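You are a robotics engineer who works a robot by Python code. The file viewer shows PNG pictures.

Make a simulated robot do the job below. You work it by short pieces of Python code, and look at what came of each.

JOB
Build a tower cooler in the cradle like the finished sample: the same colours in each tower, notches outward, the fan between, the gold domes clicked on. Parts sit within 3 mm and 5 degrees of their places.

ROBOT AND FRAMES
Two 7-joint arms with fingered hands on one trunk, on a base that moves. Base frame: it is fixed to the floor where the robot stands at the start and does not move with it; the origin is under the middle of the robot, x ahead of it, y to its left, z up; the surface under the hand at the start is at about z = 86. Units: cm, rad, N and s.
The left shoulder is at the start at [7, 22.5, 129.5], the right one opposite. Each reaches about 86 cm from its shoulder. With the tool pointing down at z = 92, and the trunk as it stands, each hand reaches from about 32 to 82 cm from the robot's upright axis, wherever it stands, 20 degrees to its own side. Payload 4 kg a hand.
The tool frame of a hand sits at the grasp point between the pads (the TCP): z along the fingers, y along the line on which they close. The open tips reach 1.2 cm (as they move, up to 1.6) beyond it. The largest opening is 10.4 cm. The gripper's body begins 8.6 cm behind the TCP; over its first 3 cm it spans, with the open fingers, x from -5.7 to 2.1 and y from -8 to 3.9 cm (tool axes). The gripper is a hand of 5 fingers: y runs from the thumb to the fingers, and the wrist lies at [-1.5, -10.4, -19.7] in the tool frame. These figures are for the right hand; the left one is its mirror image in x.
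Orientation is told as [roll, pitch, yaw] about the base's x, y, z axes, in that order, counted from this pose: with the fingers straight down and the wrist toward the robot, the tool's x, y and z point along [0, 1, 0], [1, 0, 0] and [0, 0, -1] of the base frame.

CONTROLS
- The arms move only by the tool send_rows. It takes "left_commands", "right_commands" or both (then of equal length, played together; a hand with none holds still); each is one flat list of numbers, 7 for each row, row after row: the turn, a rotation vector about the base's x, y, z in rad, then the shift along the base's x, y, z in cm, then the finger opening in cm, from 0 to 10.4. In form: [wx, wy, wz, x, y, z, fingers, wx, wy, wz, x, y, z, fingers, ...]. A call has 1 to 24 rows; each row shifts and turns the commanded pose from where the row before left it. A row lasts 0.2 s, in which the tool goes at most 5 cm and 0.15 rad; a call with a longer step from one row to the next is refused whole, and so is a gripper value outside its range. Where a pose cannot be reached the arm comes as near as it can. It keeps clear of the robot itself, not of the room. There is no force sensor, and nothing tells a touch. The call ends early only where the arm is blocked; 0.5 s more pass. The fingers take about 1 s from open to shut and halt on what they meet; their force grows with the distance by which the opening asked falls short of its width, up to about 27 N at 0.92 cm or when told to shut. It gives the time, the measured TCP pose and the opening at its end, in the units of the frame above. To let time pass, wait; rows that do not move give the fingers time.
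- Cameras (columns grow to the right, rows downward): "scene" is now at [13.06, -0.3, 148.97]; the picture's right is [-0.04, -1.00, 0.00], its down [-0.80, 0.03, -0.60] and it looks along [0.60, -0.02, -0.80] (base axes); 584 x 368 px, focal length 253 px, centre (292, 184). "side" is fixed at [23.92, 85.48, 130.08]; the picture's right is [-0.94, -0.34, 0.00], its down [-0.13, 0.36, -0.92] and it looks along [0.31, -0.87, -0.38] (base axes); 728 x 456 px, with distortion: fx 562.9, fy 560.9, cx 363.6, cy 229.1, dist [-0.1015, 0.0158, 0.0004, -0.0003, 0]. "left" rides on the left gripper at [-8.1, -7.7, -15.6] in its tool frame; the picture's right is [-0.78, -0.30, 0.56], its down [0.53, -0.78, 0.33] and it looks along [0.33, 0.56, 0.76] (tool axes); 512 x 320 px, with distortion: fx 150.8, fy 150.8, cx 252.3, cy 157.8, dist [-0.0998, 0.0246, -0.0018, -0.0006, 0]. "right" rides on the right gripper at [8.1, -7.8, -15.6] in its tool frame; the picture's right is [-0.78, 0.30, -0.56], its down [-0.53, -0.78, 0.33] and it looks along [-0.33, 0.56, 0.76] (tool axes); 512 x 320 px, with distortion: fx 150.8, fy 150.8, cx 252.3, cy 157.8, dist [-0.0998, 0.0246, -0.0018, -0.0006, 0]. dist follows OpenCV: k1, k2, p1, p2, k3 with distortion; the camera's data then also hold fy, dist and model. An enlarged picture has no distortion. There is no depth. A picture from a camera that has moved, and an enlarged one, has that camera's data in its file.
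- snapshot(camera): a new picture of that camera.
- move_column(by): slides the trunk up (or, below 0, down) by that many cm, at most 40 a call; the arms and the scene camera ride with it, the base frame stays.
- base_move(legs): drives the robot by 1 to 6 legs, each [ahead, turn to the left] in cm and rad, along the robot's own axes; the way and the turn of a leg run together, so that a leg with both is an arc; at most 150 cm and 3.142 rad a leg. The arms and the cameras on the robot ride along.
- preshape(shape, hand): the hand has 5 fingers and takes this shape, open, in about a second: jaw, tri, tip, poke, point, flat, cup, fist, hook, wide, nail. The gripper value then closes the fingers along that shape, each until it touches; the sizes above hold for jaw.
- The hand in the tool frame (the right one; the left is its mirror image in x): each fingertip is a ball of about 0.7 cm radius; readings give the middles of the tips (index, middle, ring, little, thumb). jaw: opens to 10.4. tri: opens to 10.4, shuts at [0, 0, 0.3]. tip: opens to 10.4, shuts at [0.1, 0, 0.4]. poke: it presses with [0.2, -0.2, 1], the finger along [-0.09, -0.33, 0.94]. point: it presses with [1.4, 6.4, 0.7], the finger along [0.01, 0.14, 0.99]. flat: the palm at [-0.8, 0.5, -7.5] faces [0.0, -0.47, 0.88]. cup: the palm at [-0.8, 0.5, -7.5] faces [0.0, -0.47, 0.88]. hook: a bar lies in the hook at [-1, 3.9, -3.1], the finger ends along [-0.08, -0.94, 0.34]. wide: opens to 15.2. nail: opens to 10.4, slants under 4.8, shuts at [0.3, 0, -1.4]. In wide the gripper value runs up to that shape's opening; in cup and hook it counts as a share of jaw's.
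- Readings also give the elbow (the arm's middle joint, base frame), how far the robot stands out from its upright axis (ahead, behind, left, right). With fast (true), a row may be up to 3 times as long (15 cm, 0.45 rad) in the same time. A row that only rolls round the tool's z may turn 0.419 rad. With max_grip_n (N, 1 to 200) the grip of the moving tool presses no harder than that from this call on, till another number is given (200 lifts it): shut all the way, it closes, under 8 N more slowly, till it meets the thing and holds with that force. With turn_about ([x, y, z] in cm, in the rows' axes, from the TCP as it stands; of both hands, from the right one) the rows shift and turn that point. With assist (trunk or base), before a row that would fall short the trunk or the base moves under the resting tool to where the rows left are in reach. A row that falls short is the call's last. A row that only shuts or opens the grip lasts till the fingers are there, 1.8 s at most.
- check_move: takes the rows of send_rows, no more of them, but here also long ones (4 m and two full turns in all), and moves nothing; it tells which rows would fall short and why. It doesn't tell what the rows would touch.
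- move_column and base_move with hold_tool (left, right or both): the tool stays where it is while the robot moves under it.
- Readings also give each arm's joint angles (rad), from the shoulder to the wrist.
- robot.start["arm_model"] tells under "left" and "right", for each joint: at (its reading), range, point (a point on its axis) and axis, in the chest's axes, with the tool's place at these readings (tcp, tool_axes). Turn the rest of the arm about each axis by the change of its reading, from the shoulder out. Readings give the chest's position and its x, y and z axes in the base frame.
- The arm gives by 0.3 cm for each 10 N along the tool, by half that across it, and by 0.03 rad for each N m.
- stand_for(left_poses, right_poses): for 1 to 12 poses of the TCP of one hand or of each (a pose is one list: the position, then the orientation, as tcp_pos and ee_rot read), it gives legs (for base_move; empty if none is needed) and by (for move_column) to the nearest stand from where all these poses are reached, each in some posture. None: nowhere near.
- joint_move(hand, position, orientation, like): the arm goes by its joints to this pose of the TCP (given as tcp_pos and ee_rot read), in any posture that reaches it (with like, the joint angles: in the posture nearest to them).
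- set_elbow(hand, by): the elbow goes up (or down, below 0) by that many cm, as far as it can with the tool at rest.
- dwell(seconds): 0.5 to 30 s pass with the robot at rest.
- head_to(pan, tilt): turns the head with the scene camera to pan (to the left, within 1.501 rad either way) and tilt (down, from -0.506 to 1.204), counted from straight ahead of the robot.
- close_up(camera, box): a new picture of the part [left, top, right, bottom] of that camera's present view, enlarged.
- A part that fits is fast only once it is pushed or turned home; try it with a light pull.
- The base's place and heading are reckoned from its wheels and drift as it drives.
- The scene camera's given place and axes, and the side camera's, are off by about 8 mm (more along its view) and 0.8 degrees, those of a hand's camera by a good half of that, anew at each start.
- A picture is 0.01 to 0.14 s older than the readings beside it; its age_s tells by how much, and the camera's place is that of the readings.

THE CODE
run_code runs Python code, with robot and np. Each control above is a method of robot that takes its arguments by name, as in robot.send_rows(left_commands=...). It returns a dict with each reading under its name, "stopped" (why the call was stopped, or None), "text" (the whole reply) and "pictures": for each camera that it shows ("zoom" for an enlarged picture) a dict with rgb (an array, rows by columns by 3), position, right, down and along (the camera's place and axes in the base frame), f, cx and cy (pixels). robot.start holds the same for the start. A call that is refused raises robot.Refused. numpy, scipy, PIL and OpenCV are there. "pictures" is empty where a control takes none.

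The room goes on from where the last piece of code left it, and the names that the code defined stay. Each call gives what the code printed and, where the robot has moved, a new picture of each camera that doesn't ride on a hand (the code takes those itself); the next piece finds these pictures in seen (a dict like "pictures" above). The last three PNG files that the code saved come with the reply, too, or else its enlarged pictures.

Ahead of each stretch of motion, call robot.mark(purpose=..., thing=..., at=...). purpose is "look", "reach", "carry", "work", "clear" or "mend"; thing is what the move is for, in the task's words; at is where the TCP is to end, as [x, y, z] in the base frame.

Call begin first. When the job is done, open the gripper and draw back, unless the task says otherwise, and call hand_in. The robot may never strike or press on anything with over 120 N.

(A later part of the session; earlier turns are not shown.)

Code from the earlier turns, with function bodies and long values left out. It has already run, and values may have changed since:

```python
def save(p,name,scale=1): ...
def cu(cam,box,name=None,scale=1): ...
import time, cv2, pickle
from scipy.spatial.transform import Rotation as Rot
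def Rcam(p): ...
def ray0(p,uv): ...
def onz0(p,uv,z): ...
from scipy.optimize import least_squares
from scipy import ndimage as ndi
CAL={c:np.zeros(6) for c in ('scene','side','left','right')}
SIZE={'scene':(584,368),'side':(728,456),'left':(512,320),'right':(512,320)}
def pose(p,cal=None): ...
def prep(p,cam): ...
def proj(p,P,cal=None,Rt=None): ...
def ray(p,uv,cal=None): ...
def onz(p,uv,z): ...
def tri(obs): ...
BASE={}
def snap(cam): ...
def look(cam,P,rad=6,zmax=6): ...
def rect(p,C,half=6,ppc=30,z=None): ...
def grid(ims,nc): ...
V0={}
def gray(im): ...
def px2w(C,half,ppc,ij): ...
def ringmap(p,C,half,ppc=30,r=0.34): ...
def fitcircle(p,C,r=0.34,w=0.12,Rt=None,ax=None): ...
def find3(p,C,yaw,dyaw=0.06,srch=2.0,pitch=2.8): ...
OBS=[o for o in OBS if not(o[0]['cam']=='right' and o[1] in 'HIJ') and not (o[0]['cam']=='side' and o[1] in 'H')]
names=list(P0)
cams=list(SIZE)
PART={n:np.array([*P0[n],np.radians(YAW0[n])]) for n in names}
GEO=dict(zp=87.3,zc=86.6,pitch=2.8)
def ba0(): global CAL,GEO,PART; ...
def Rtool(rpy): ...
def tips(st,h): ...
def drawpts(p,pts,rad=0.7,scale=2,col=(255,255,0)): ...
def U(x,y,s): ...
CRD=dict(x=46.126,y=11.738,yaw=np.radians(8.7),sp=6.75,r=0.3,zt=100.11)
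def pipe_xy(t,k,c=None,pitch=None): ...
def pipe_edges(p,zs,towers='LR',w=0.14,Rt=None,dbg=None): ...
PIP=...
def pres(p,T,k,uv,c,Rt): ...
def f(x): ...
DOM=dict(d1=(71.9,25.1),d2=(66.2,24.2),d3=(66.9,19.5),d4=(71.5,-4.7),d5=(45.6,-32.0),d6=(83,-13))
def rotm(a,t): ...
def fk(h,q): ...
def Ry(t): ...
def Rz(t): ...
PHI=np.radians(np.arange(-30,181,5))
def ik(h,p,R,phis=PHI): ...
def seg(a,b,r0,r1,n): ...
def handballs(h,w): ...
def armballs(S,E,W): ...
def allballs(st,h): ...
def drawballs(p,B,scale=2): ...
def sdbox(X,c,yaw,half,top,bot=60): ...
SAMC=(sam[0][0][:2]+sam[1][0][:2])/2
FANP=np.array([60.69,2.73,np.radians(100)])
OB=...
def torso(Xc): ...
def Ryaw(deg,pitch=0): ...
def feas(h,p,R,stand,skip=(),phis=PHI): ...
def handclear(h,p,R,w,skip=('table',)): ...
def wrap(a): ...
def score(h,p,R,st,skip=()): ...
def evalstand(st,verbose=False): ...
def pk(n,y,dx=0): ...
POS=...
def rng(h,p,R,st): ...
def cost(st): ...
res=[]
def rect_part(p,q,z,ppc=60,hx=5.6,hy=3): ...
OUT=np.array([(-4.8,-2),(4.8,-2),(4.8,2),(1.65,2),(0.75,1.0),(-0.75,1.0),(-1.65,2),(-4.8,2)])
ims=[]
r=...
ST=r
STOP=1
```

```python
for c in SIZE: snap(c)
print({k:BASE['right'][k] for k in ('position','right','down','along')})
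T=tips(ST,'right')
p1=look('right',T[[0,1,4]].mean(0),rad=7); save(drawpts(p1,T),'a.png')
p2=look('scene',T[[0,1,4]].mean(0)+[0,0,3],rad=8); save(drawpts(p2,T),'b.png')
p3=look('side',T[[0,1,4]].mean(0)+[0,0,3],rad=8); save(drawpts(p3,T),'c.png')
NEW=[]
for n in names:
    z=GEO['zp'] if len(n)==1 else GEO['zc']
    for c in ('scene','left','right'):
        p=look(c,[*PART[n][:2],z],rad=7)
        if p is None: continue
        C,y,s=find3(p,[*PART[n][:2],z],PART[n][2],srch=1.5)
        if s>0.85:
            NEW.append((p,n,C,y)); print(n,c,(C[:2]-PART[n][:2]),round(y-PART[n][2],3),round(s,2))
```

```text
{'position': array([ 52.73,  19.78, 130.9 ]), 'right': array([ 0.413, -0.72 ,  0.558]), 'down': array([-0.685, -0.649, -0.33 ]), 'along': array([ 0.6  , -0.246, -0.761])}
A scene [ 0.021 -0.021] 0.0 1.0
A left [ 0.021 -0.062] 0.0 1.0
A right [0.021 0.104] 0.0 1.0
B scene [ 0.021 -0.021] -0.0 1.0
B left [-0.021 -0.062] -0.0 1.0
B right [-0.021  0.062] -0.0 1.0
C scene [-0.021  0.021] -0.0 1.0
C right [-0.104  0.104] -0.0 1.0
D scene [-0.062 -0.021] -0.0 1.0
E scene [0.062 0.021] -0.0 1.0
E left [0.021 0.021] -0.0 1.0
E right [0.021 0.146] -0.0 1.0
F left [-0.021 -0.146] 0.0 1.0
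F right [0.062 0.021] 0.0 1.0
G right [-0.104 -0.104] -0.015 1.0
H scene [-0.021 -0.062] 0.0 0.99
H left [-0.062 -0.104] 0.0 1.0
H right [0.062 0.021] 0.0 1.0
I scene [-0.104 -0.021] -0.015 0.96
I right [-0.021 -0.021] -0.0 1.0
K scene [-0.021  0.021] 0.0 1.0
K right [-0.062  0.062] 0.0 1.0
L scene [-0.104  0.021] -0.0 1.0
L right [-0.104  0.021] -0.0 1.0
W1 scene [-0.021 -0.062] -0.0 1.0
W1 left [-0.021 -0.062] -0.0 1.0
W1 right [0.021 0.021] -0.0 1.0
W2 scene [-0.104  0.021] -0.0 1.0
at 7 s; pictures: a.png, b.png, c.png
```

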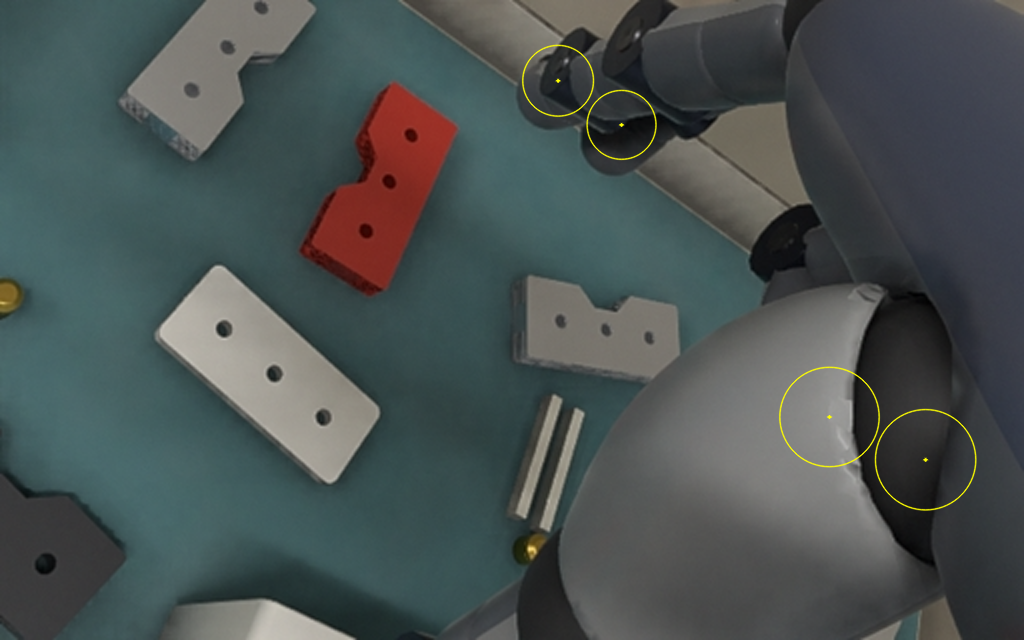

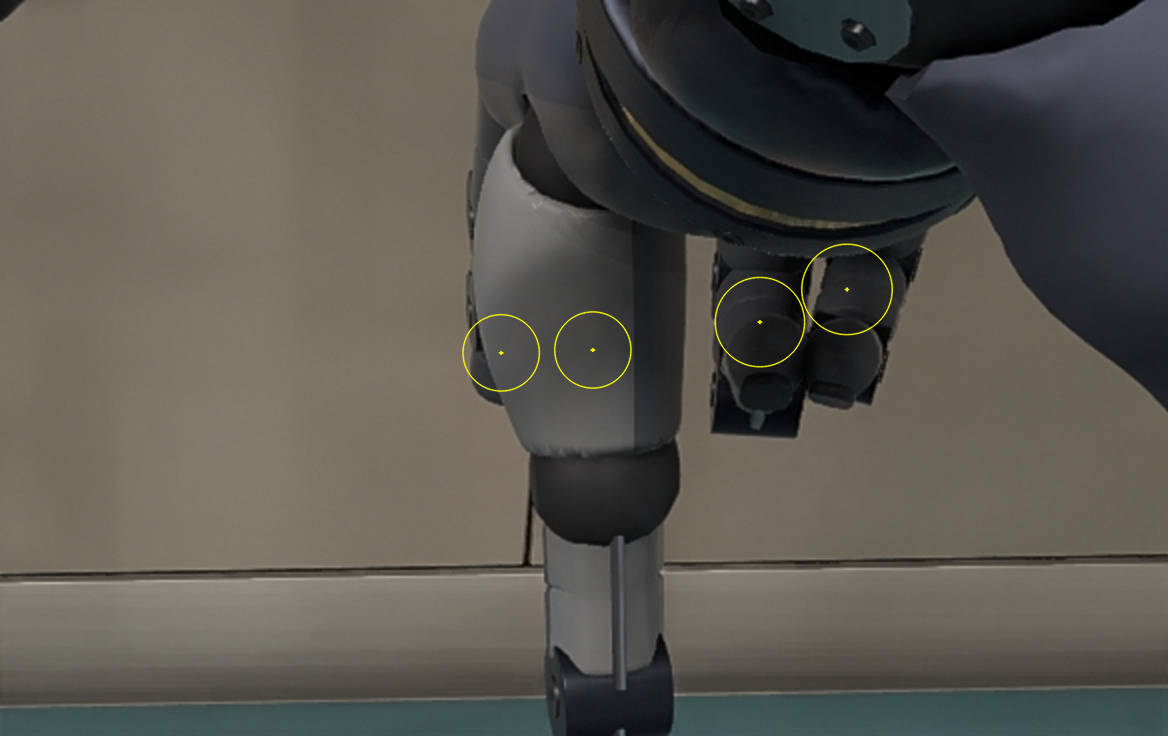

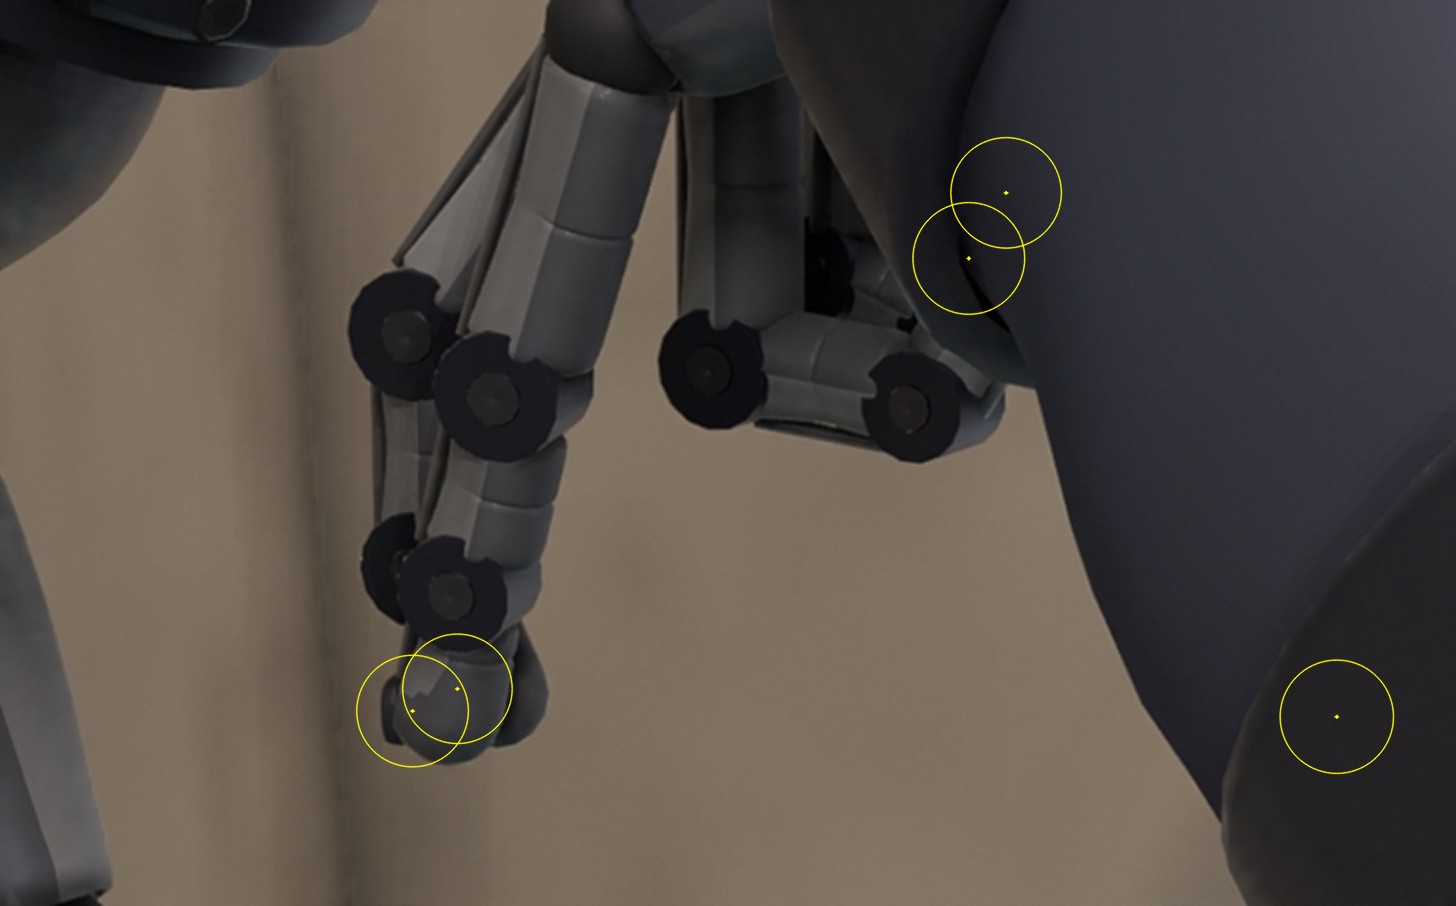

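```python
OFF={}; SHIFT=np.zeros(3); GEO['pitch']=2.8; CRD['sp']=6.8
def pose(p,cal=None,off=None,shift=None):
    c=(cal or CAL)[p['cam']]; R=p['R0']; t=p['t0']
    o=(OFF if off is None else off).get((p['stop'],p['cam']))
    if o is not None: c=c+o
    R,t=R@Rot.from_rotvec(c[:3]).as_matrix(), t+R@c[3:6]
    if p['stop']==0 or p['cam']=='side':
        s=SHIFT if shift is None else shift; Q=Rz(s[2]); R=Q@R; t=Q@(t-[55,5,0])+[55+s[0],5+s[1],0]
    return R,t
def nxy(p,uv): uv=np.asarray(uv,float); return np.stack([(uv[...,0]-p['cx'])/p['f'],(uv[...,1]-p['cy'])/p['fy']],-1)
HO={}; PO={}; REF={}   # observations per (stop,cam), in normalised picture coordinates
def key(p): k=(0 if p['cam']=='side' else p['stop'],p['cam']); REF.setdefault(k,{a:b for a,b in p.items() if a!='rgb'}); return k
def addhole(p,n,k,uv): HO.setdefault(key(p),[]).append((n,k,*nxy(p,uv),p['f']))
def addpipe(p,T,k,uv): PO.setdefault(key(p),[]).append((1 if T=='L' else -1,k,*nxy(p,uv),p['f']))
for p,n,k,uv in OBS: addhole(p,n,k,uv)
for p,T,k,z,uv,r in PIP: addpipe(p,T,k,uv)
def holes_from(p,n,C,y):
    m=0
    for k in (-1,0,1):
        f=fitcircle(p,C+k*2.8*np.array([np.cos(y),np.sin(y),0]))
        if f and f[3]>0.7: addhole(p,n,k,proj(p,f[0])); m+=1
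    return m
for p,n,C,y in NEW: holes_from(p,n,C,y)
for c in ('scene','right'):
    for T in 'LR':
        p=look(c,[*pipe_xy(T,0),96],rad=5)
        if p is None: continue
        e=pipe_edges(p,np.arange(91,99.3,0.6),towers=T,w=0.2); print(c,T,len(e))
        for T_,k,z,uv,r in e: addpipe(p,T_,k,uv)
T=tips(ST,'right')
FT=[look('right',T[:2].mean(0),rad=1),look('right',T[4],rad=1)]
save(drawpts(FT[0],T,scale=2.5),'a.png'); save(drawpts(FT[1],T,scale=2.5),'b.png')
```

```text
scene L 24
scene R 15
right L 27
right R 42
at 7 s; pictures: a.png, b.png
```

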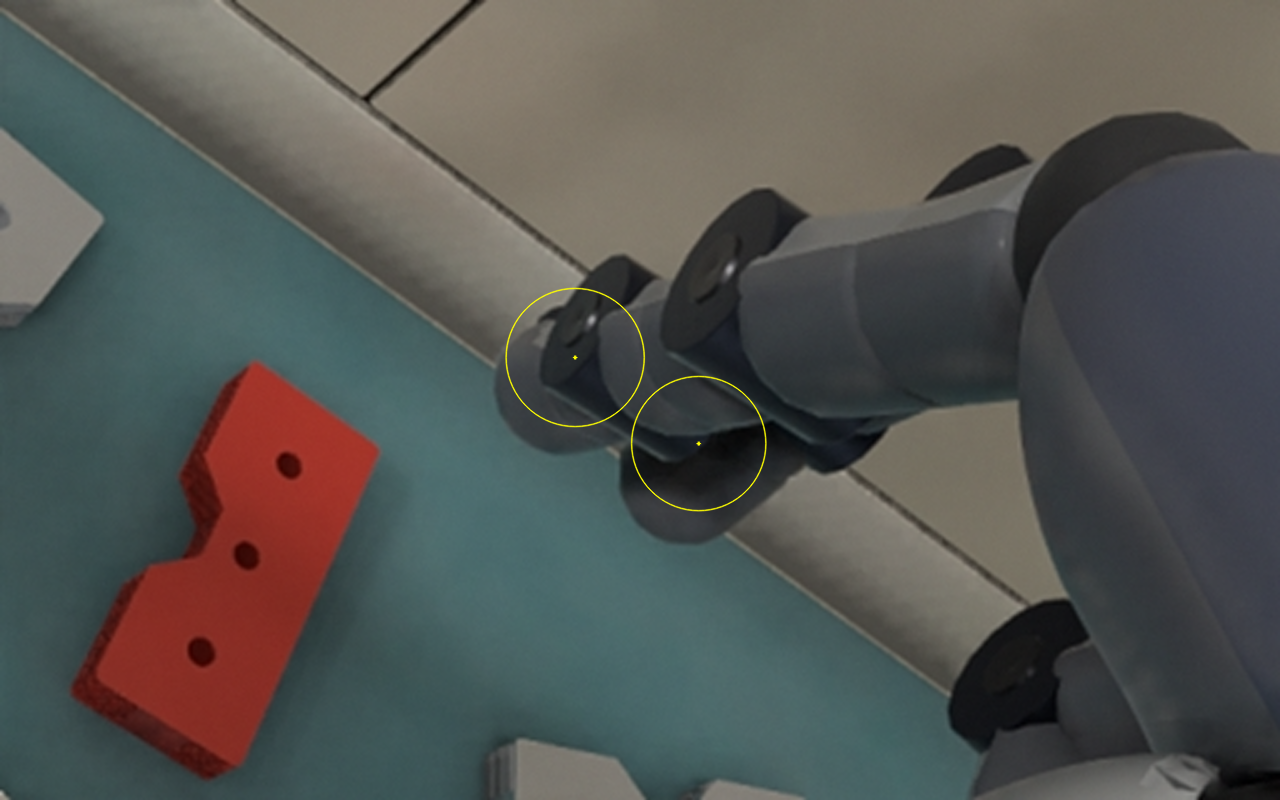

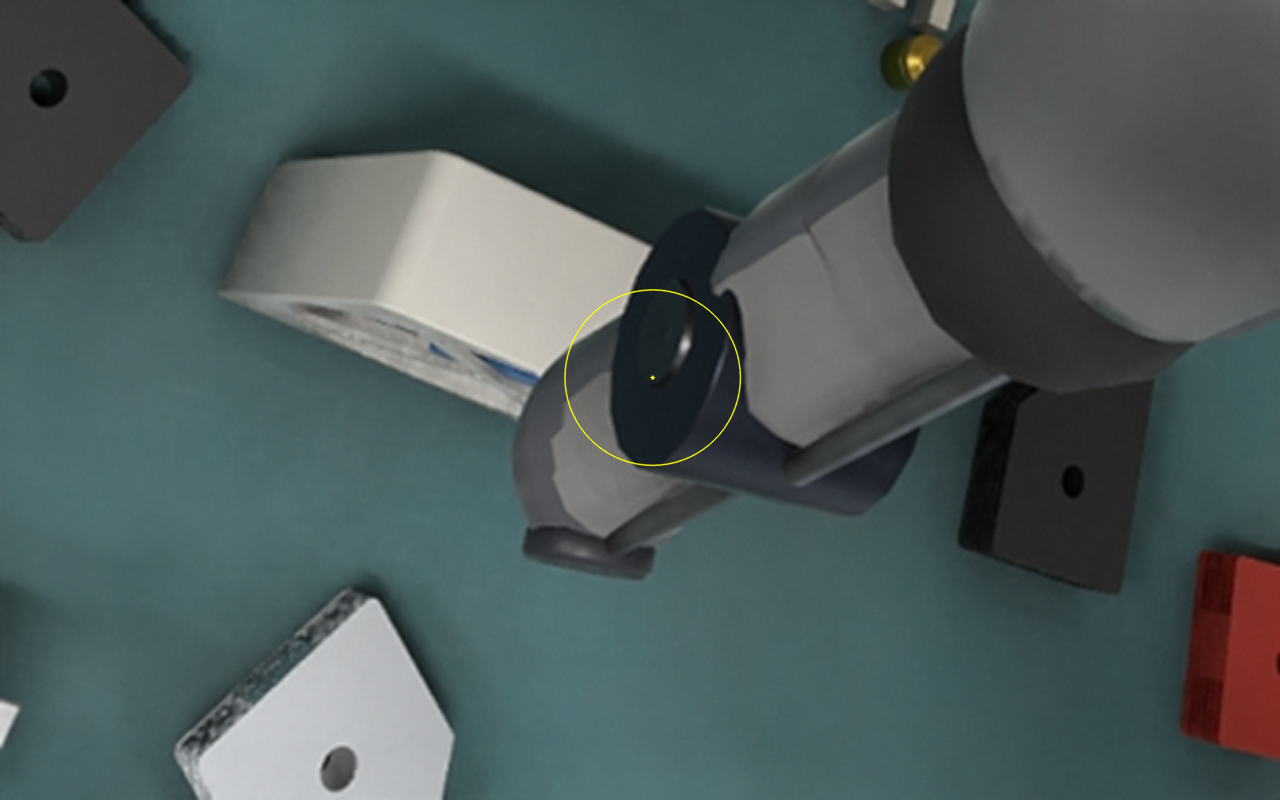

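```python
def fitball(p,P,distal,r=0.69,srch=0.7,arc=100):
    R,t=pose(p); d=P-t; D=np.linalg.norm(d); d/=D
    e1=distal-d*(distal@d); e1/=np.linalg.norm(e1); e2=np.cross(d,e1); ppc=60; hs=1.7; g=(np.arange(int(2*hs*ppc))-(2*hs*ppc-1)/2)/ppc
    uv=proj(p,P+g[None,:,None]*e2+g[:,None,None]*e1).astype(np.float32); im=cv2.remap(p['rgb'],uv[...,0],uv[...,1],cv2.INTER_CUBIC)
    L=np.log(ndi.gaussian_filter(im.astype(np.float32),(1.2,1.2,0))+15); gy,gx=np.gradient(L,axis=(0,1)); sc=0
    for a in np.radians(np.linspace(-arc,arc,30)):
        m=np.minimum(np.linalg.norm(gx*np.sin(a)+gy*np.cos(a),axis=2),0.06)-0.5*np.minimum(np.linalg.norm(gx*np.cos(a)-gy*np.sin(a),axis=2),0.06)
        sc=sc+ndi.shift(m,(-r*ppc*np.cos(a),-r*ppc*np.sin(a)),order=1)
    sc[np.hypot(g[None,:],g[:,None])>srch]=-9; i,j=np.unravel_index(sc.argmax(),sc.shape)
    im=np.ascontiguousarray(im); cv2.circle(im,(int(j),int(i)),int(r*ppc),(255,255,0),1,cv2.LINE_AA)
    return proj(p,P+g[j]*e2+g[i]*e1),cv2.resize(im,None,fx=1.5,fy=1.5),(g[j]*e2+g[i]*e1)
FB=[]; ims=[]
for h,c,idx in (('right','right',(0,1,4)),('right','side',(0,)),('left','side',(0,1,2,3,4)),('left','scene',(0,1,2,4)),('left','left',(0,1,4)),('right','scene',(4,))):
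    T=tips(ST,h)
    for i in idx:
        p=look(c,T[i],rad=1)
        uv,im,o=fitball(p,T[i],np.array([0,0,-1.]),arc=80); cv2.putText(im,'%d %s %s %d'%(len(FB),h,c,i),(4,18),0,.6,(0,255,255),1); ims.append(im); FB.append((p,T[i],uv,h)); print(len(FB)-1,h,c,i,o)
save(grid(ims,5),'a.png')
```

```text
0 right right 0 [-0.24  -0.117 -0.18 ]
1 right right 1 [-0.304 -0.143 -0.221]
2 right right 4 [-0.579  0.068 -0.155]
3 right side 0 [-0.363 -0.22  -0.008]
4 left side 0 [-0.379 -0.41   0.008]
5 left side 1 [ 0.353  0.456 -0.119]
6 left side 2 [-0.317 -0.354 -0.04 ]
7 left side 3 [-0.336 -0.425  0.024]
8 left side 4 [-0.469 -0.273 -0.102]
9 left scene 0 [-0.01  -0.22  -0.278]
10 left scene 1 [-0.095 -0.172 -0.322]
11 left scene 2 [-0.018 -0.165 -0.238]
12 left scene 4 [0.069 0.122 0.197]
13 left left 0 [-0.124 -0.344 -0.313]
14 left left 1 [-0.184 -0.278 -0.346]
15 left left 4 [-0.336 -0.424 -0.246]
16 right scene 4 [-0.423 -0.152 -0.439]
at 7 s; pictures: a.png
```

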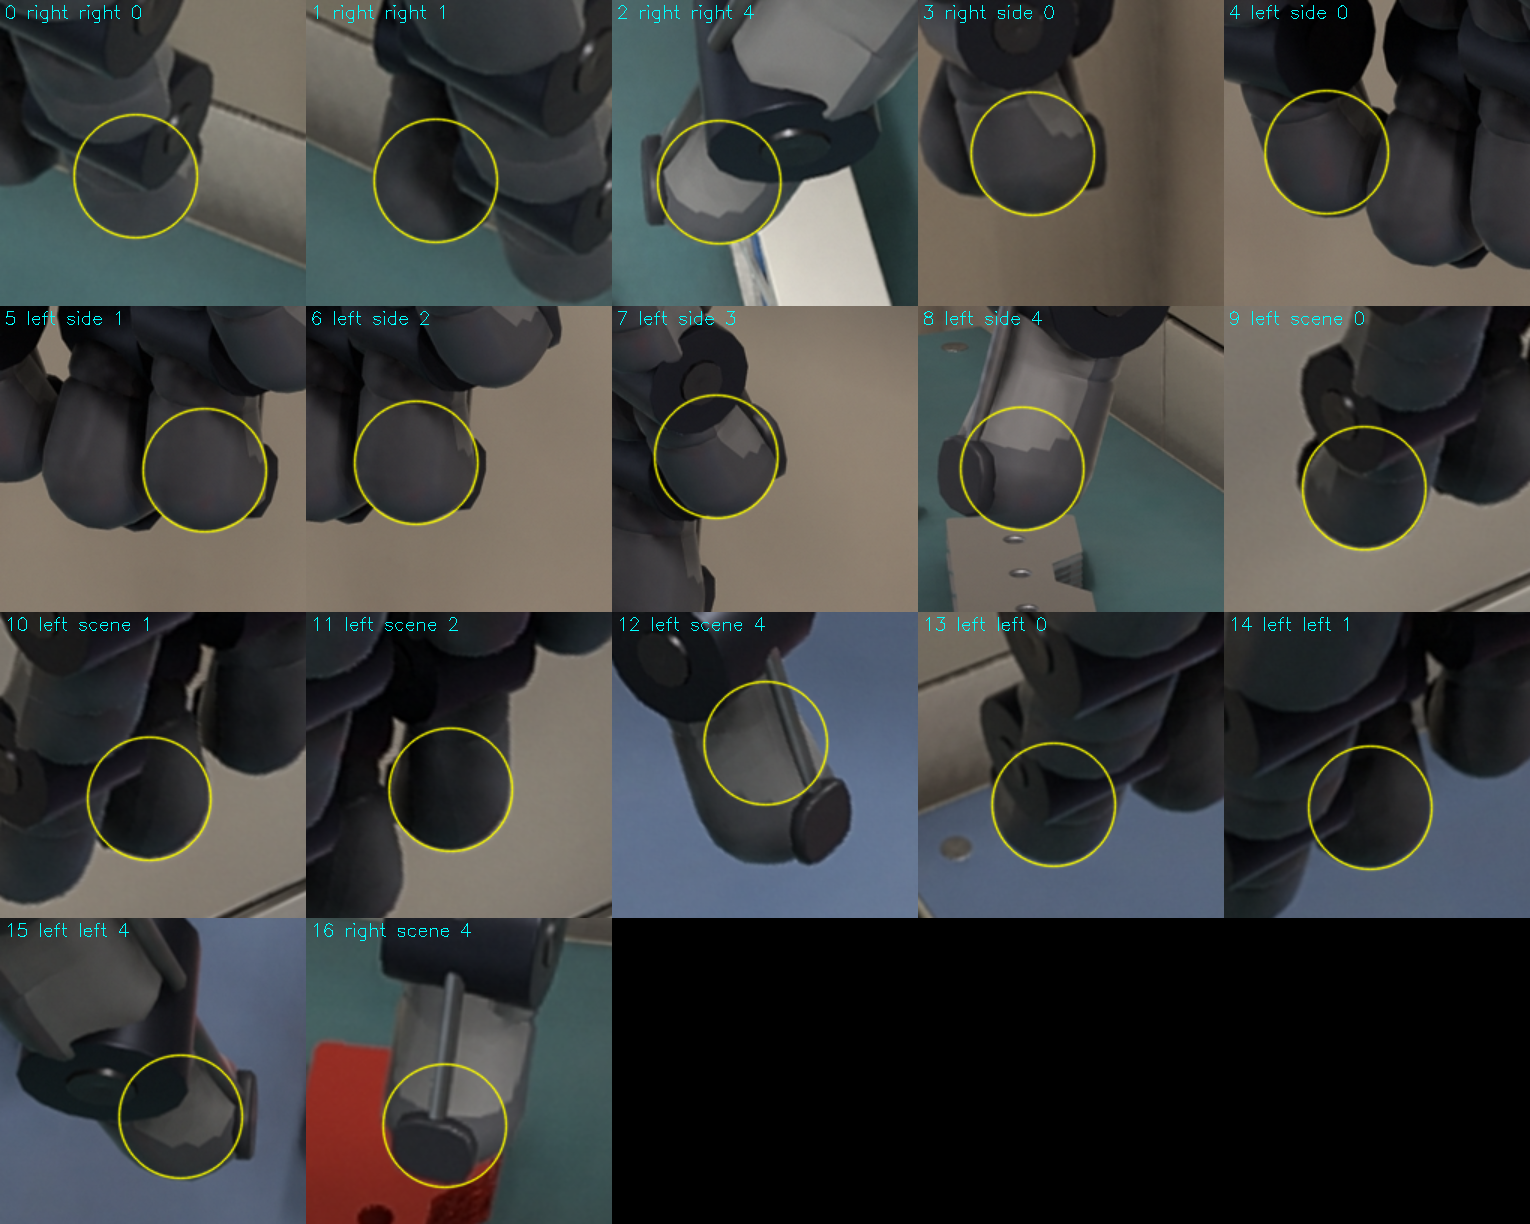

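```python
STATE={0:robot.start,1:ST}
def _orth(M): U_,_,Vt=np.linalg.svd(M); return U_@Vt
MOUNT={'left':(_orth(np.array([[-0.776,-0.297,0.557],[0.535,-0.777,0.332],[0.334,0.555,0.762]]).T),np.array([-8.1,-7.7,-15.6])),
       'right':(_orth(np.array([[-0.776,0.297,-0.557],[-0.535,-0.777,0.332],[-0.334,0.555,0.762]]).T),np.array([8.1,-7.8,-15.6]))}
def tcp(st,h='right'): return Rtool(st[h+'_ee_rot']),np.array(st[h+'_tcp_pos'],float)
def pose(p,cal=None,off=None,shift=None):
    cam=p['cam']; c=(cal or CAL)[cam]; o=(OFF if off is None else off).get((p['stop'],cam))
    if cam in MOUNT:
        R,t=tcp(STATE[p['stop']],cam)
        if o is not None: R=Rot.from_rotvec(o[:3]).as_matrix()@R; t=t+o[3:]
        R,t=R@MOUNT[cam][0],t+R@MOUNT[cam][1]
    else:
        R=p['R0']; t=p['t0']
        if o is not None: c=c+o
    R,t=R@Rot.from_rotvec(c[:3]).as_matrix(), t+R@c[3:6]
    if p['stop']==0 or cam=='side':
        s=SHIFT if shift is None else shift; Q=Rz(s[2]); R=Q@R; t=Q@(t-[55,5,0])+[55+s[0],5+s[1],0]
    return R,t
BALLS=[({a:b for a,b in p.items() if a!='rgb'},P,nxy(p,uv),h,0.12 if i in(2,8,15,16) else 0.05) for i,(p,P,uv,h) in enumerate(FB) if i not in (5,12)]
def rob(r): return np.sign(r)*np.sqrt(2*np.log1p(r*r/2)+1e-14)
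def obsres(k,Rt,part,g,crd):
    R,t=Rt; out=[]
    if HO.get(k):
        H=HO[k]; q=np.array([part[h[0]] for h in H]); a=np.array([h[1:] for h in H]); z=np.array([g['zp'] if len(h[0])==1 else g['zc'] for h in H])
        P=np.c_[q[:,0]+a[:,0]*2.8*np.cos(q[:,2]),q[:,1]+a[:,0]*2.8*np.sin(q[:,2]),z]; Q=(P-t)@R
        out.append(((Q[:,:2]/Q[:,2:]-a[:,1:3])*a[:,3:4]/0.35).ravel())
    if PO.get(k):
        a=np.array(PO[k]); d=np.c_[a[:,2:4],np.ones(len(a))]@R.T; n=np.c_[-d[:,1],d[:,0]]; n/=np.linalg.norm(n,axis=1)[:,None]
        u=np.array([np.cos(crd['yaw']),np.sin(crd['yaw'])]); v=np.array([-u[1],u[0]])
        xy=np.array([crd['x'],crd['y']])+a[:,1:2]*2.8*u+a[:,0:1]*3.4*v
        out.append(((xy-t[:2])*n).sum(1)/0.025)
    return np.concatenate(out) if out else np.zeros(0)
def ba(verbose=True):
    global CAL,PART,GEO,OFF,SHIFT
    ks=sorted(set(HO)|set(PO)); ko=[k for k in ks if k[1]!='side']; n0=24+3*len(names)
    def unpack(x):
        return ({c:x[6*i:6*i+6] for i,c in enumerate(cams)},{n:x[24+3*i:27+3*i] for i,n in enumerate(names)},dict(zp=x[n0],zc=x[n0+1],pitch=2.8),
          dict(x=x[n0+2],y=x[n0+3],yaw=x[n0+4]),x[n0+5:n0+8],{k:x[n0+8+6*i:n0+14+6*i] for i,k in enumerate(ko)})
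    def f(x,robust=True,rep=False):
        cal,part,g,crd,sh,off=unpack(x); r=[obsres(k,pose(REF[k],cal,off,sh),part,g,crd) for k in ks]
        rb=[]
        for p,P,xy,h,sg in BALLS:
            R,t=pose(p,cal,{} if p['cam']==h else off,sh); Q=(P-t)@R; rb.append((Q[:2]-xy*Q[2])/sg)
        if rep:
            print('rms/sigma',{k:round(float(np.median(np.abs(e))),2) for k,e in zip(ks,r)}); print('balls',np.array(rb).round(1).tolist())
        r=np.concatenate(r+rb)
        pr=[cal[c]/(np.array([.009,.009,.009,.5,.5,.8])*(1 if c in('scene','side') else 0.6)) for c in cams]
        po=[off[k]/(np.array([.0012]*3+[.04]*3) if k[1]!='scene' else np.array([.001]*3+[.08]*3)) for k in ko]
        return np.concatenate([rob(r) if robust else r/3,*pr,*po,sh/[1,1,.02]])
    x0=np.concatenate([CAL[c] for c in cams]+[PART[n] for n in names]+[[GEO['zp'],GEO['zc'],CRD['x'],CRD['y'],CRD['yaw']],SHIFT]+[OFF.get(k,np.zeros(6)) for k in ko])
    s=least_squares(f,x0,x_scale='jac',args=(False,),max_nfev=8); s=least_squares(f,s.x,x_scale='jac',max_nfev=15)
    CAL,PART,GEO,crd,SHIFT,off=unpack(s.x); CRD.update(crd); OFF.update(off)
    if verbose:
        f(s.x,rep=True); sd=np.sqrt(np.diag(np.linalg.inv(s.jac.T@s.jac)))
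        for i,c in enumerate(cams): print(c,(CAL[c]*[1e3,1e3,1e3,1,1,1]).round(2),'+-',(sd[6*i:6*i+6]*[1e3,1e3,1e3,1,1,1]).round(2))
        print(GEO,CRD,SHIFT,sd[n0:n0+5])
        for k in ko: print(k,(OFF[k]*[1e3,1e3,1e3,1,1,1]).round(2))
OLDPART={n:PART[n].copy() for n in names}; OLDCRD=dict(CRD); OLDGEO=dict(GEO)
t0=time.time(); ba(); print(time.time()-t0)
for n in names: print(n,PART[n][:2],np.degrees(PART[n][2]).round(1),PART[n]-OLDPART[n])
```

```text
rms/sigma {(0, 'left'): 0.16, (0, 'right'): 0.12, (0, 'scene'): 0.14, (0, 'side'): 0.17, (1, 'left'): 0.17, (1, 'right'): 0.14, (1, 'scene'): 0.16}
balls [[0.3, 0.6], [1.2, -0.7], [2.0, -0.7], [0.7, 0.5], [-0.8, 1.2], [1.0, 0.1], [-0.1, 1.7], [-0.6, -0.8], [-1.8, -0.2], [-0.6, -2.0], [-0.4, 0.3], [0.3, 0.8], [0.6, -0.9], [-0.5, -0.5], [1.4, -2.7]]
scene [ -4.17 -13.91  -8.11  -0.03   0.1   -0.63] +- [0.82 1.05 1.12 0.08 0.07 0.07]
side [ 0.05 -1.22  3.7  -0.31 -0.04 -0.24] +- [0.18 1.16 0.5  0.1  0.03 0.05]
left [-1.76  1.36  0.69 -0.07 -0.16  0.39] +- [1.1  1.06 1.22 0.04 0.04 0.05]
right [ 6.06  3.76 -1.39  0.01 -0.43 -0.21] +- [1.1  0.99 1.18 0.04 0.04 0.04]
{'zp': np.float64(87.4235789003789), 'zc': np.float64(86.62003316217658), 'pitch': 2.8} {'x': np.float64(46.45215658666325), 'y': np.float64(12.073710802510082), 'yaw': np.float64(0.1503918165359107), 'sp': 6.8, 'r': 0.3, 'zt': 100.11} [ 0.042  0.07  -0.003] [0.028 0.028 0.044 0.032 0.001]
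(0, 'left') [-0.1   0.18  0.21  0.01  0.07  0.04]
(0, 'right') [-0.45 -0.07  0.13 -0.   -0.06 -0.01]
(0, 'scene') [-0.11  0.03 -0.06  0.03  0.02 -0.02]
(1, 'left') [ 0.11 -0.09 -0.04 -0.   -0.05 -0.02]
(1, 'right') [ 0.34  0.    0.03 -0.03  0.09 -0.01]
(1, 'scene') [ 0.06 -0.2  -0.04 -0.03 -0.02  0.01]
2.819058418273926
A [56.839 27.214] 55.6 [ 0.352  0.314 -0.   ]
B [60.636 15.457] -99.3 [ 0.354  0.289 -0.   ]
C [42.603 -2.877] 93.0 [ 0.313  0.26  -0.   ]
D [ 68.379 -12.372] 12.8 [ 0.363  0.233 -0.   ]
E [44.578 26.884] 105.8 [ 0.328  0.321 -0.   ]
F [81.143 10.279] 8.0 [ 0.391  0.269 -0.   ]
G [ 65.947 -23.577] 105.6 [ 0.348  0.211 -0.   ]
H [80.957 19.689] 181.5 [ 0.391  0.293 -0.   ]
I [82.885 -3.124] -60.5 [ 0.385  0.251 -0.   ]
J [ 78.359 -24.085] 167.0 [ 0.373  0.206 -0.   ]
K [52.394 -1.942] -113.4 [ 0.334  0.262 -0.   ]
L [ 55.005 -17.722] -58.3 [ 0.334  0.221 -0.001]
W1 [70.876  9.534] -93.8 [ 0.375  0.273 -0.   ]
W2 [ 45.952 -22.436] 105.6 [ 0.312  0.22  -0.   ]
at 7 s; pictures: none, as the robot has not moved
```

```python
D0=np.array([0.355,0.27]); FANP[:2]+=D0; SAMC=SAMC+D0; DOM={k:np.array(v)+D0 for k,v in DOM.items()}
ZT=GEO['zp']-1.4
CMD=np.r_[61.79,12.92,115.365,0,0.001,0.154,10.4]     # x y z roll pitch yaw grip
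def W(p,yaw=None,grip=None,v=4.5,blend=3.0,rpy=None):
    return dict(p=np.array(p,float),rpy=rpy if rpy is not None else (None if yaw is None else np.array([0,0,np.radians(yaw)])),grip=grip,v=v,blend=blend)
def mkpath(wps,start=None,acc=1.6,wmax=0.14):
    X=[np.array(CMD if start is None else start,float)]
    for w in wps: X.append(np.r_[w['p'],X[-1][3:6] if w['rpy'] is None else w['rpy'],X[-1][6] if w['grip'] is None else w['grip']])
    L=[max(np.linalg.norm((b-a)[:3]),np.linalg.norm((b-a)[3:6])*4.5/wmax,1e-3) for a,b in zip(X[:-1],X[1:])]
    pts=[X[0]]; vs=[wps[0]['v']]; cur=X[0]
    for i,w in enumerate(wps):
        a,b=X[i],X[i+1]
        if i<len(wps)-1:
            c=X[i+2]; r=min(w['blend'],L[i]*0.5,L[i+1]*0.5); b0=b+(a-b)*r/L[i]; b1=b+(c-b)*r/L[i+1]
        else: b0=b; r=0
        for t in np.linspace(0,1,120)[1:]: pts.append(cur+(b0-cur)*t); vs.append(w['v'])
        cur=b0
        if r>0:
            for t in np.linspace(0,1,40)[1:]: pts.append((1-t)**2*b0+2*t*(1-t)*b+t*t*b1); vs.append(w['v']*(1-t)+wps[i+1]['v']*t)
            cur=b1
    pts=np.array(pts); vs=np.array(vs); d=np.diff(pts,axis=0)
    ds=np.maximum(np.maximum(np.linalg.norm(d[:,:3],axis=1),np.linalg.norm(d[:,3:6],axis=1)*4.5/wmax),1e-7)
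    v=vs.copy(); v[0]=min(v[0],0.5); v[-1]=min(v[-1],0.4)
    for i in range(1,len(v)): v[i]=min(v[i],np.sqrt(v[i-1]**2+2*acc*ds[i-1]))
    for i in range(len(v)-2,-1,-1): v[i]=min(v[i],np.sqrt(v[i+1]**2+2*acc*ds[i]))
    T=np.r_[0,np.cumsum(ds/((v[1:]+v[:-1])/2))]; n=max(1,int(np.ceil(T[-1])))
    tt=np.linspace(0,T[-1],n+1)
    return np.stack([np.interp(tt,T,pts[:,j]) for j in range(7)],1)
def rows_of(P):
    out=[]
    for a,b in zip(P[:-1],P[1:]):
        out.append(np.r_[Rot.from_matrix(Rtool(b[3:6])@Rtool(a[3:6]).T).as_rotvec(),b[:3]-a[:3],b[6]])
    return np.array(out)
def stand():
    C=np.array(ST['chest axes']); c=ST['chest position']; return (c[0],c[1],np.arctan2(C[0][1],C[0][0]),c[2]-129.5)
def swivel(st=None):
    st=st or ST; q=np.array(st['right_joint angles']); p,R,P,A=fk('right',q); ph=np.radians(np.arange(-40,180,1.)); s=ik('right',p,R,ph)
    return None if s is None else round(float(np.degrees(ph[np.linalg.norm(s[1]-P[3],axis=1).argmin()])))
def audit(P,skip=('table',),st=None):
    st=st or stand(); worst={}; rs=[]
    for x in P:
        R=Rtool(x[3:6]); B=handballs('right',x[6]); X=x[:3]+B[:,:3]@R.T
        for k,f in OB.items():
            if k not in skip: worst[k]=min(worst.get(k,99),(f(X)-B[:,3]).min())
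        rs.append(rng('right',x[:3],R,st))
    print('rows',len(P)-1,'hand clearance',{k:round(float(v),1) for k,v in worst.items() if v<4},'swivel ranges',' '.join('-' if r is None else '%d:%d'%r for r in rs))
def chk(P):
    rows=rows_of(P); out=[]
    if len(rows)>24:
        idx=np.unique(np.round(np.linspace(0,len(P)-1,25)).astype(int)); rows=rows_of(P[idx])
    r=robot.check_move(right_commands=[float(v) for v in rows.ravel()]); t=r['text'].split('\n')[0]; print('check:',t); return t.startswith('every row')
def upd(r):
    global ST,STOP
    ST=r; STOP+=1; STATE[STOP]={k:v for k,v in r.items() if k!='pictures'}; BASE.pop('right',None); BASE.pop('left',None); BASE.pop('scene',None)
def show():
    R,t=tcp(ST); e=Rot.from_matrix(R@Rtool(CMD[3:6]).T).as_rotvec()
    print('t',ST['time'],'stop',STOP,'tcp',t,'err',(t-CMD[:3]).round(2),(e*1e3).round(0),'w',ST['right_gripper_width'],'elbow',ST['right_elbow'],'swivel',swivel(),'q',ST['right_joint angles'],'chest z',ST['chest position'][2],'stopped:',ST['stopped'])
def run(P,**kw):
    global CMD
    rows=rows_of(P); n=len(rows); k=int(np.ceil(n/24)); cuts=np.round(np.linspace(0,n,k+1)).astype(int)
    for a,b in zip(cuts[:-1],cuts[1:]):
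        r=robot.send_rows(right_commands=[float(v) for v in rows[a:b].ravel()],**kw); CMD=P[b].copy(); upd(r)
        if r['stopped']: print(r['text']); show(); raise RuntimeError('stopped')
    show(); return r
def grip(w,**kw):
    P=np.array([CMD,CMD]); P[1,6]=w; r=run(P,**kw); print('tips',r['right_fingertips']); return r
_look=look
def look(cam,P,rad=6,zmax=6):
    if cam not in BASE: snap(cam)
    return _look(cam,P,rad,zmax)
q=PART['H']; yH=wrap(np.degrees(q[2])+180)
P=mkpath([W([q[0],q[1],95],yH,blend=4),W([q[0],q[1],90.0],yH,v=3)]); audit(P)
P2=mkpath([W([q[0],q[1],95],yH,blend=4),W([q[0],q[1],87.2],yH,v=3)]); audit(P2)
if chk(P2):
    robot.mark(purpose='reach',thing='grey fin pack',at=[float(q[0]),float(q[1]),87.2]); run(P); print(ST['text'])
```

```text
rows 10 hand clearance {'sample': 2.3, 'fwall': 1.6} swivel ranges 60:150 55:145 45:145 -5:145 -5:145 -5:140 -5:140 -5:140 -5:140 -5:135 -5:135
rows 11 hand clearance {'sample': 1.4, 'fwall': 1.6} swivel ranges 60:150 55:145 45:145 -5:145 -5:145 -5:140 -5:140 -5:140 -5:140 -5:135 -5:135 -10:135
check: every row is in reach
t 9.4 stop 2 tcp [80.88 19.79 90.04] err [-0.08  0.1   0.04] [-3.  4.  4.] w 10.2 elbow [47.6, -2.05, 115.44] swivel 59 q [1.112, -0.052, -1.171, 0.607, 0.463, -0.979, 0.932] chest z 129.41 stopped: None
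time: 9.4
left_tcp_pos: [52.28, 53.39, 115.68]
left_ee_rot: [0.0, 0.0, 0.155]
left_gripper_width: 10.37
left_shape: jaw
left_fingertips: [[-0.58, 5.83, 0.31], [1.1, 5.93, 0.38], [2.75, 5.93, 0.04], [4.32, 5.7, -1.88], [0.0, -5.87, 0.2]]
left_joint angles: [0.618, 0.833, -0.037, 2.075, 0.876, -1.852, 0.405]
left_elbow: [22.09, 60.66, 112.54]
right_tcp_pos: [80.88, 19.79, 90.04]
right_ee_rot: [-0.003, 0.004, 0.03]
right_gripper_width: 10.2
right_shape: tri
right_fingertips: [[0.84, 5.82, 0.31], [-0.85, 5.89, 0.34], [-2.56, -0.83, -5.55], [-3.6, -0.8, -6.18], [0.08, -5.97, 0.21]]
right_joint angles: [1.112, -0.052, -1.171, 0.607, 0.463, -0.979, 0.932]
right_elbow: [47.6, -2.05, 115.44]
right joints allow a turn about the tool's z of: [0.349, -0.698]
trunk travel left (down, up): [-79.0, 15.0]
robot x, y, heading: [8.26, 11.14, 0.151]
stands out: [80.7, 27.0, 54.8, 30.8]
chest position: [8.16, 11.0, 129.41]
chest axes: [[0.9879, 0.1548, -0.0001], [-0.1548, 0.9879, -0.0003], [0.0001, 0.0003, 1.0]]
head pan, tilt: [-0.038, 0.925]
at 9 s; pictures: scene, side
```

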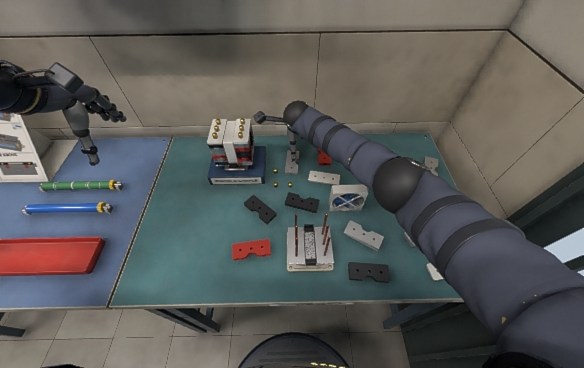

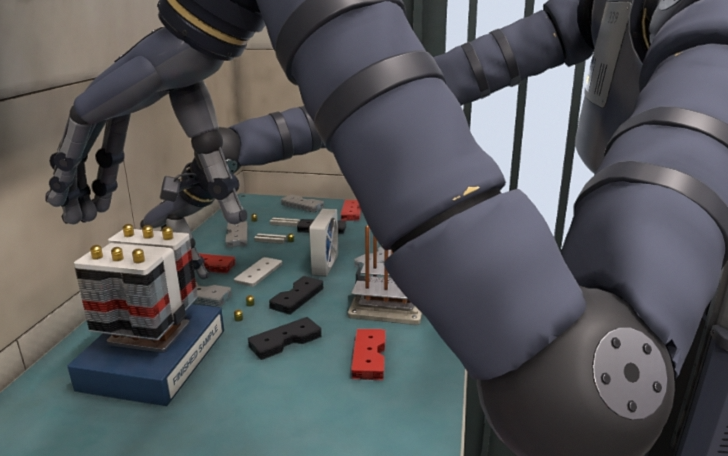

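```python
ONTABLE=set(names)
def ztop(n): return GEO['zp'] if len(n)==1 else GEO['zc']
def observe(cam='right',maxd=45,pipes=True,srch=0.6,zmin=None):
    out=[]
    if cam not in BASE: snap(cam)
    R,t=pose(BASE[cam])
    for n in sorted(ONTABLE):
        C=np.array([*PART[n][:2],ztop(n)])
        if np.linalg.norm(C-t)>maxd: continue
        p=look(cam,C,rad=5)
        if p is None: continue
        C2,y,s=find3(p,C,PART[n][2],dyaw=0.015,srch=srch)
        if s>0.8: out.append((n,holes_from(p,n,C2,y),(C2-C)[:2].round(2).tolist()))
    if pipes:
        for T in 'LR':
            z0=90.9+1.4*NL[T]
            p=look(cam,[*pipe_xy(T,0),(z0+100)/2],rad=4)
            if p is None: continue
            e=pipe_edges(p,np.arange(z0,99.6,0.4),towers=T,w=0.16); out.append((T,len(e)))
            for T_,k,z,uv,r in e: addpipe(p,T_,k,uv)
    print(cam,out)
NL={'L':0,'R':0}
observe('right'); observe('scene',maxd=120)
T=tips(ST,'right'); ims=[]
for c,i in (('right',0),('right',1),('right',4),('scene',4)):
    p=look(c,T[i],rad=1); uv,im,o=fitball(p,T[i],np.array([0,0,-1.]),arc=80,srch=0.3); ims.append(im); print(c,i,o)
    BALLS.append(({a:b for a,b in p.items() if a!='rgb'},T[i],nxy(p,uv),'right',0.05 if i<4 else 0.15))
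save(grid(ims,4),'b.png')
ba()
R,t=tcp(ST); print('pack in tool',R.T@(np.r_[PART['H'][:2],GEO['zp']]-t),PART['H'])
p=look('right',np.r_[PART['H'][:2],88.5],rad=8); save(drawpts(p,T[[0,1,4]]),'a.png')
```

```text
right [('W1', 3, [-0.04, -0.08])]
scene [('A', 3, [-0.04, -0.08]), ('B', 3, [-0.04, -0.08]), ('C', 3, [-0.04, -0.08]), ('E', 3, [-0.04, -0.08]), ('K', 3, [-0.04, -0.08]), ('W1', 3, [-0.04, -0.08]), ('L', 30), ('R', 45)]
right 0 [0.041 0.063 0.006]
right 1 [-0.029  0.009 -0.029]
right 4 [-0.035  0.045 -0.027]
scene 4 [-0.147 -0.061 -0.141]
rms/sigma {(0, 'left'): 0.17, (0, 'right'): 0.12, (0, 'scene'): 0.13, (0, 'side'): 0.2, (1, 'left'): 0.19, (1, 'right'): 0.15, (1, 'scene'): 0.14, (2, 'right'): 0.1, (2, 'scene'): 0.13}
balls [[0.1, 0.6], [1.1, -0.7], [1.9, -0.6], [0.4, 0.8], [-0.9, 1.6], [0.8, 0.4], [-0.3, 2.1], [-0.6, -0.7], [-2.1, -0.0], [-0.8, -1.8], [-0.7, 0.5], [0.3, 1.0], [0.6, -0.6], [-0.4, -0.4], [1.3, -2.7], [0.5, 1.4], [0.5, -0.5], [0.4, -0.1], [0.1, -1.2]]
scene [ -4.14 -13.6   -8.    -0.06   0.08  -0.62] +- [0.72 0.89 0.95 0.07 0.06 0.06]
side [ 0.07 -0.94  3.8  -0.34 -0.06 -0.23] +- [0.17 1.03 0.45 0.09 0.03 0.05]
left [-1.57  1.54  0.88 -0.08 -0.16  0.39] +- [1.05 1.04 1.15 0.04 0.04 0.05]
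right [ 6.04  3.83 -0.94  0.02 -0.43 -0.21] +- [1.04 0.95 1.06 0.03 0.03 0.04]
{'zp': np.float64(87.44072938586814), 'zc': np.float64(86.6378253299633), 'pitch': 2.8} {'x': np.float64(46.4444603282797), 'y': np.float64(12.06681873456219), 'yaw': np.float64(0.15009584138429902), 'sp': 6.8, 'r': 0.3, 'zt': 100.11} [ 0.027  0.063 -0.003] [0.028 0.029 0.037 0.03  0.001]
(0, 'left') [-0.06  0.12  0.21  0.02  0.07  0.04]
(0, 'right') [-0.57  0.08  0.24 -0.01 -0.06  0.  ]
(0, 'scene') [-0.16 -0.05  0.05  0.05  0.02 -0.02]
(1, 'left') [ 0.05 -0.05 -0.08 -0.   -0.06 -0.02]
(1, 'right') [ 0.08  0.18  0.06 -0.04  0.08 -0.  ]
(1, 'scene') [ 0.04 -0.24  0.09 -0.   -0.01 -0.  ]
(2, 'right') [ 0.4  -0.32 -0.08  0.02  0.03 -0.03]
(2, 'scene') [ 0.07  0.12 -0.24 -0.05 -0.02  0.02]
pack in tool [-0.115  0.073  2.599] [80.946 19.669  3.167]
at 9 s; pictures: b.png, a.png
```

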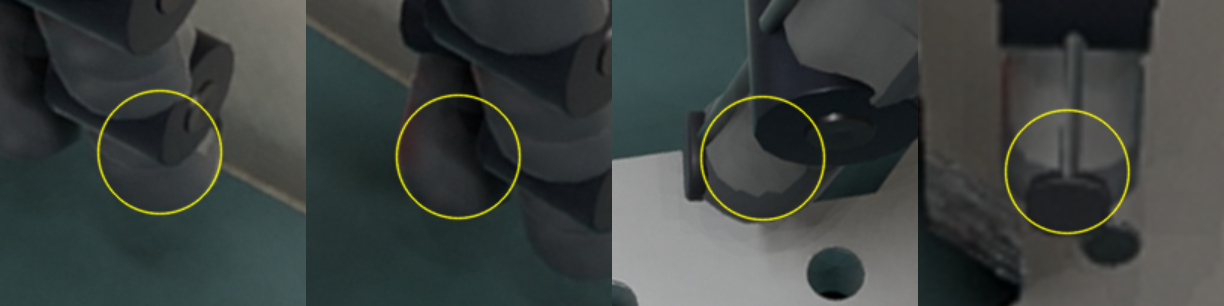

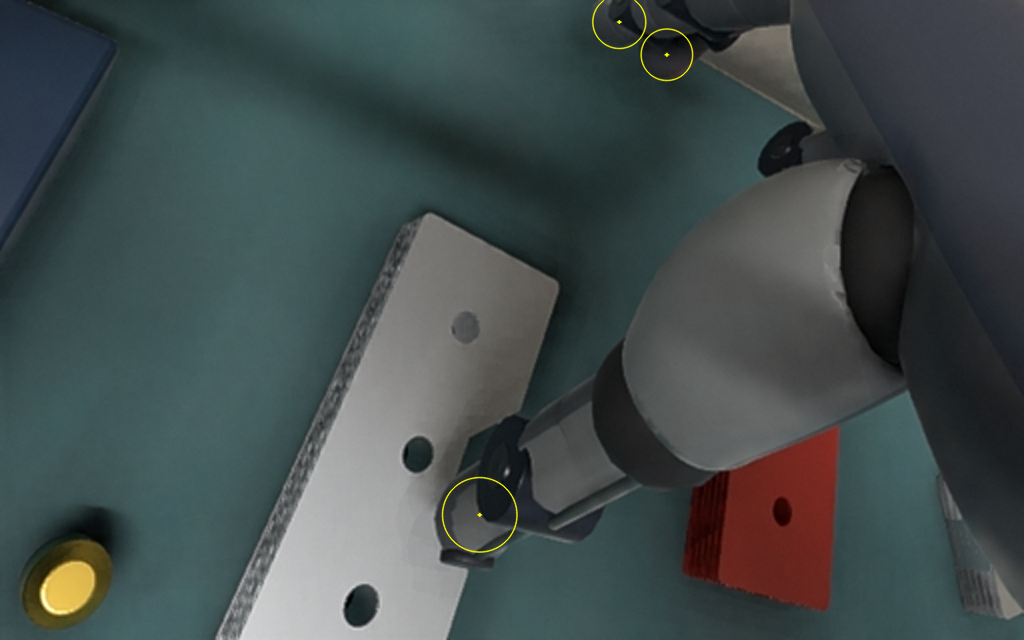

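```python
OUT=np.array([(-4.8,-2),(4.8,-2),(4.8,2),(1.65,2),(0.7,1.0),(-0.7,1.0),(-1.65,2),(-4.8,2)])
OUTW=np.array([(-4.8,-2),(4.8,-2),(4.8,2),(-4.8,2)])
def partRt(n): return Rz(PART[n][2]),np.r_[PART[n][:2],ztop(n)]
def overlay(p,Rt,white=False,scale=2,im=None,col=(0,255,0)):
    if im is None: im=cv2.resize(p['rgb'],None,fx=scale,fy=scale,interpolation=cv2.INTER_CUBIC)
    R,t=Rt; O=OUTW if white else OUT; an=np.linspace(0,2*np.pi,24)
    for L in [np.c_[O,np.zeros(len(O))]]+[np.c_[k*2.8+.35*np.cos(an),.35*np.sin(an),0*an] for k in(-1,0,1)]:
        uv=(proj(p,t+L@R.T)+.5)*scale-.5; cv2.polylines(im,[np.round(uv*16).astype(np.int32)],True,col,1,cv2.LINE_AA,4)
    return im
p=look('right',np.r_[PART['H'][:2],87.4],rad=6)
save(overlay(p,partRt('H')),'a.png')
for k in (-1,0,1):
    R,t=partRt('H'); C=t+R@[2.8*k,0,0]; f=fitcircle(p,C); print(k,None if f is None else (f[0]-C,f[1:]))
```

```text
-1 (array([-0.011,  0.001,  0.   ]), (np.float64(0.3467549594477543), 0.022463668938441483, 0.3958333333333333))
0 (array([-0.077, -0.072,  0.   ]), (np.float64(0.3390962146549844), 0.01970518050470152, 0.3333333333333333))
1 (array([-0.049,  0.046,  0.   ]), (np.float64(0.3569349512752995), 0.02617550614702202, 0.4375))
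at 9 s; pictures: a.png
```

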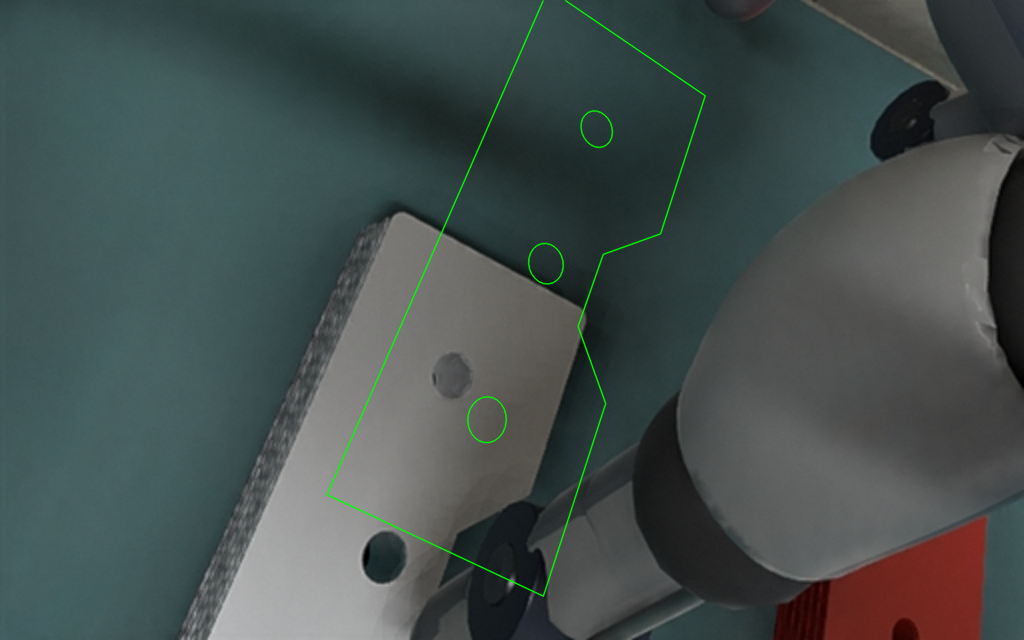

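```python
p=look('right',np.array([76,20.5,87.4]),rad=7)
C,y,s=find3(p,np.array([76,20.5,GEO['zp']]),PART['H'][2],dyaw=0.2,srch=2.5); print(C,np.degrees(y),s)
for k in (-1,0,1): print(fitcircle(p,C+k*2.8*np.array([np.cos(y),np.sin(y),0])))
save(overlay(p,(Rz(y),C)),'a.png')
p2=look('scene',np.array([76,15,87.4]),rad=18); im=overlay(p2,(Rz(y),C),scale=2.5)
for n in names:
    if n!='H': im=overlay(p2,partRt(n),n[0]=='W',2.5,im,(255,255,0))
save(im,'b.png')
snap('side'); p3=look('side',np.array([76,20,88.4]),rad=8); save(overlay(p3,(Rz(y),C)),'c.png')
```

```text
[75.688 20.312 87.441] 182.90106490614366 0.9979408
(array([78.486, 20.466, 87.441]), np.float64(0.3475906816364869), 0.005977963430353617, 0.8333333333333334)
(array([75.695, 20.32 , 87.441]), np.float64(0.3471647728356231), 0.0031226925714367137, 0.9791666666666666)
(array([72.896, 20.176, 87.441]), np.float64(0.34852878849705077), 0.003170312551890847, 1.0)
at 9 s; pictures: a.png, b.png, c.png
```

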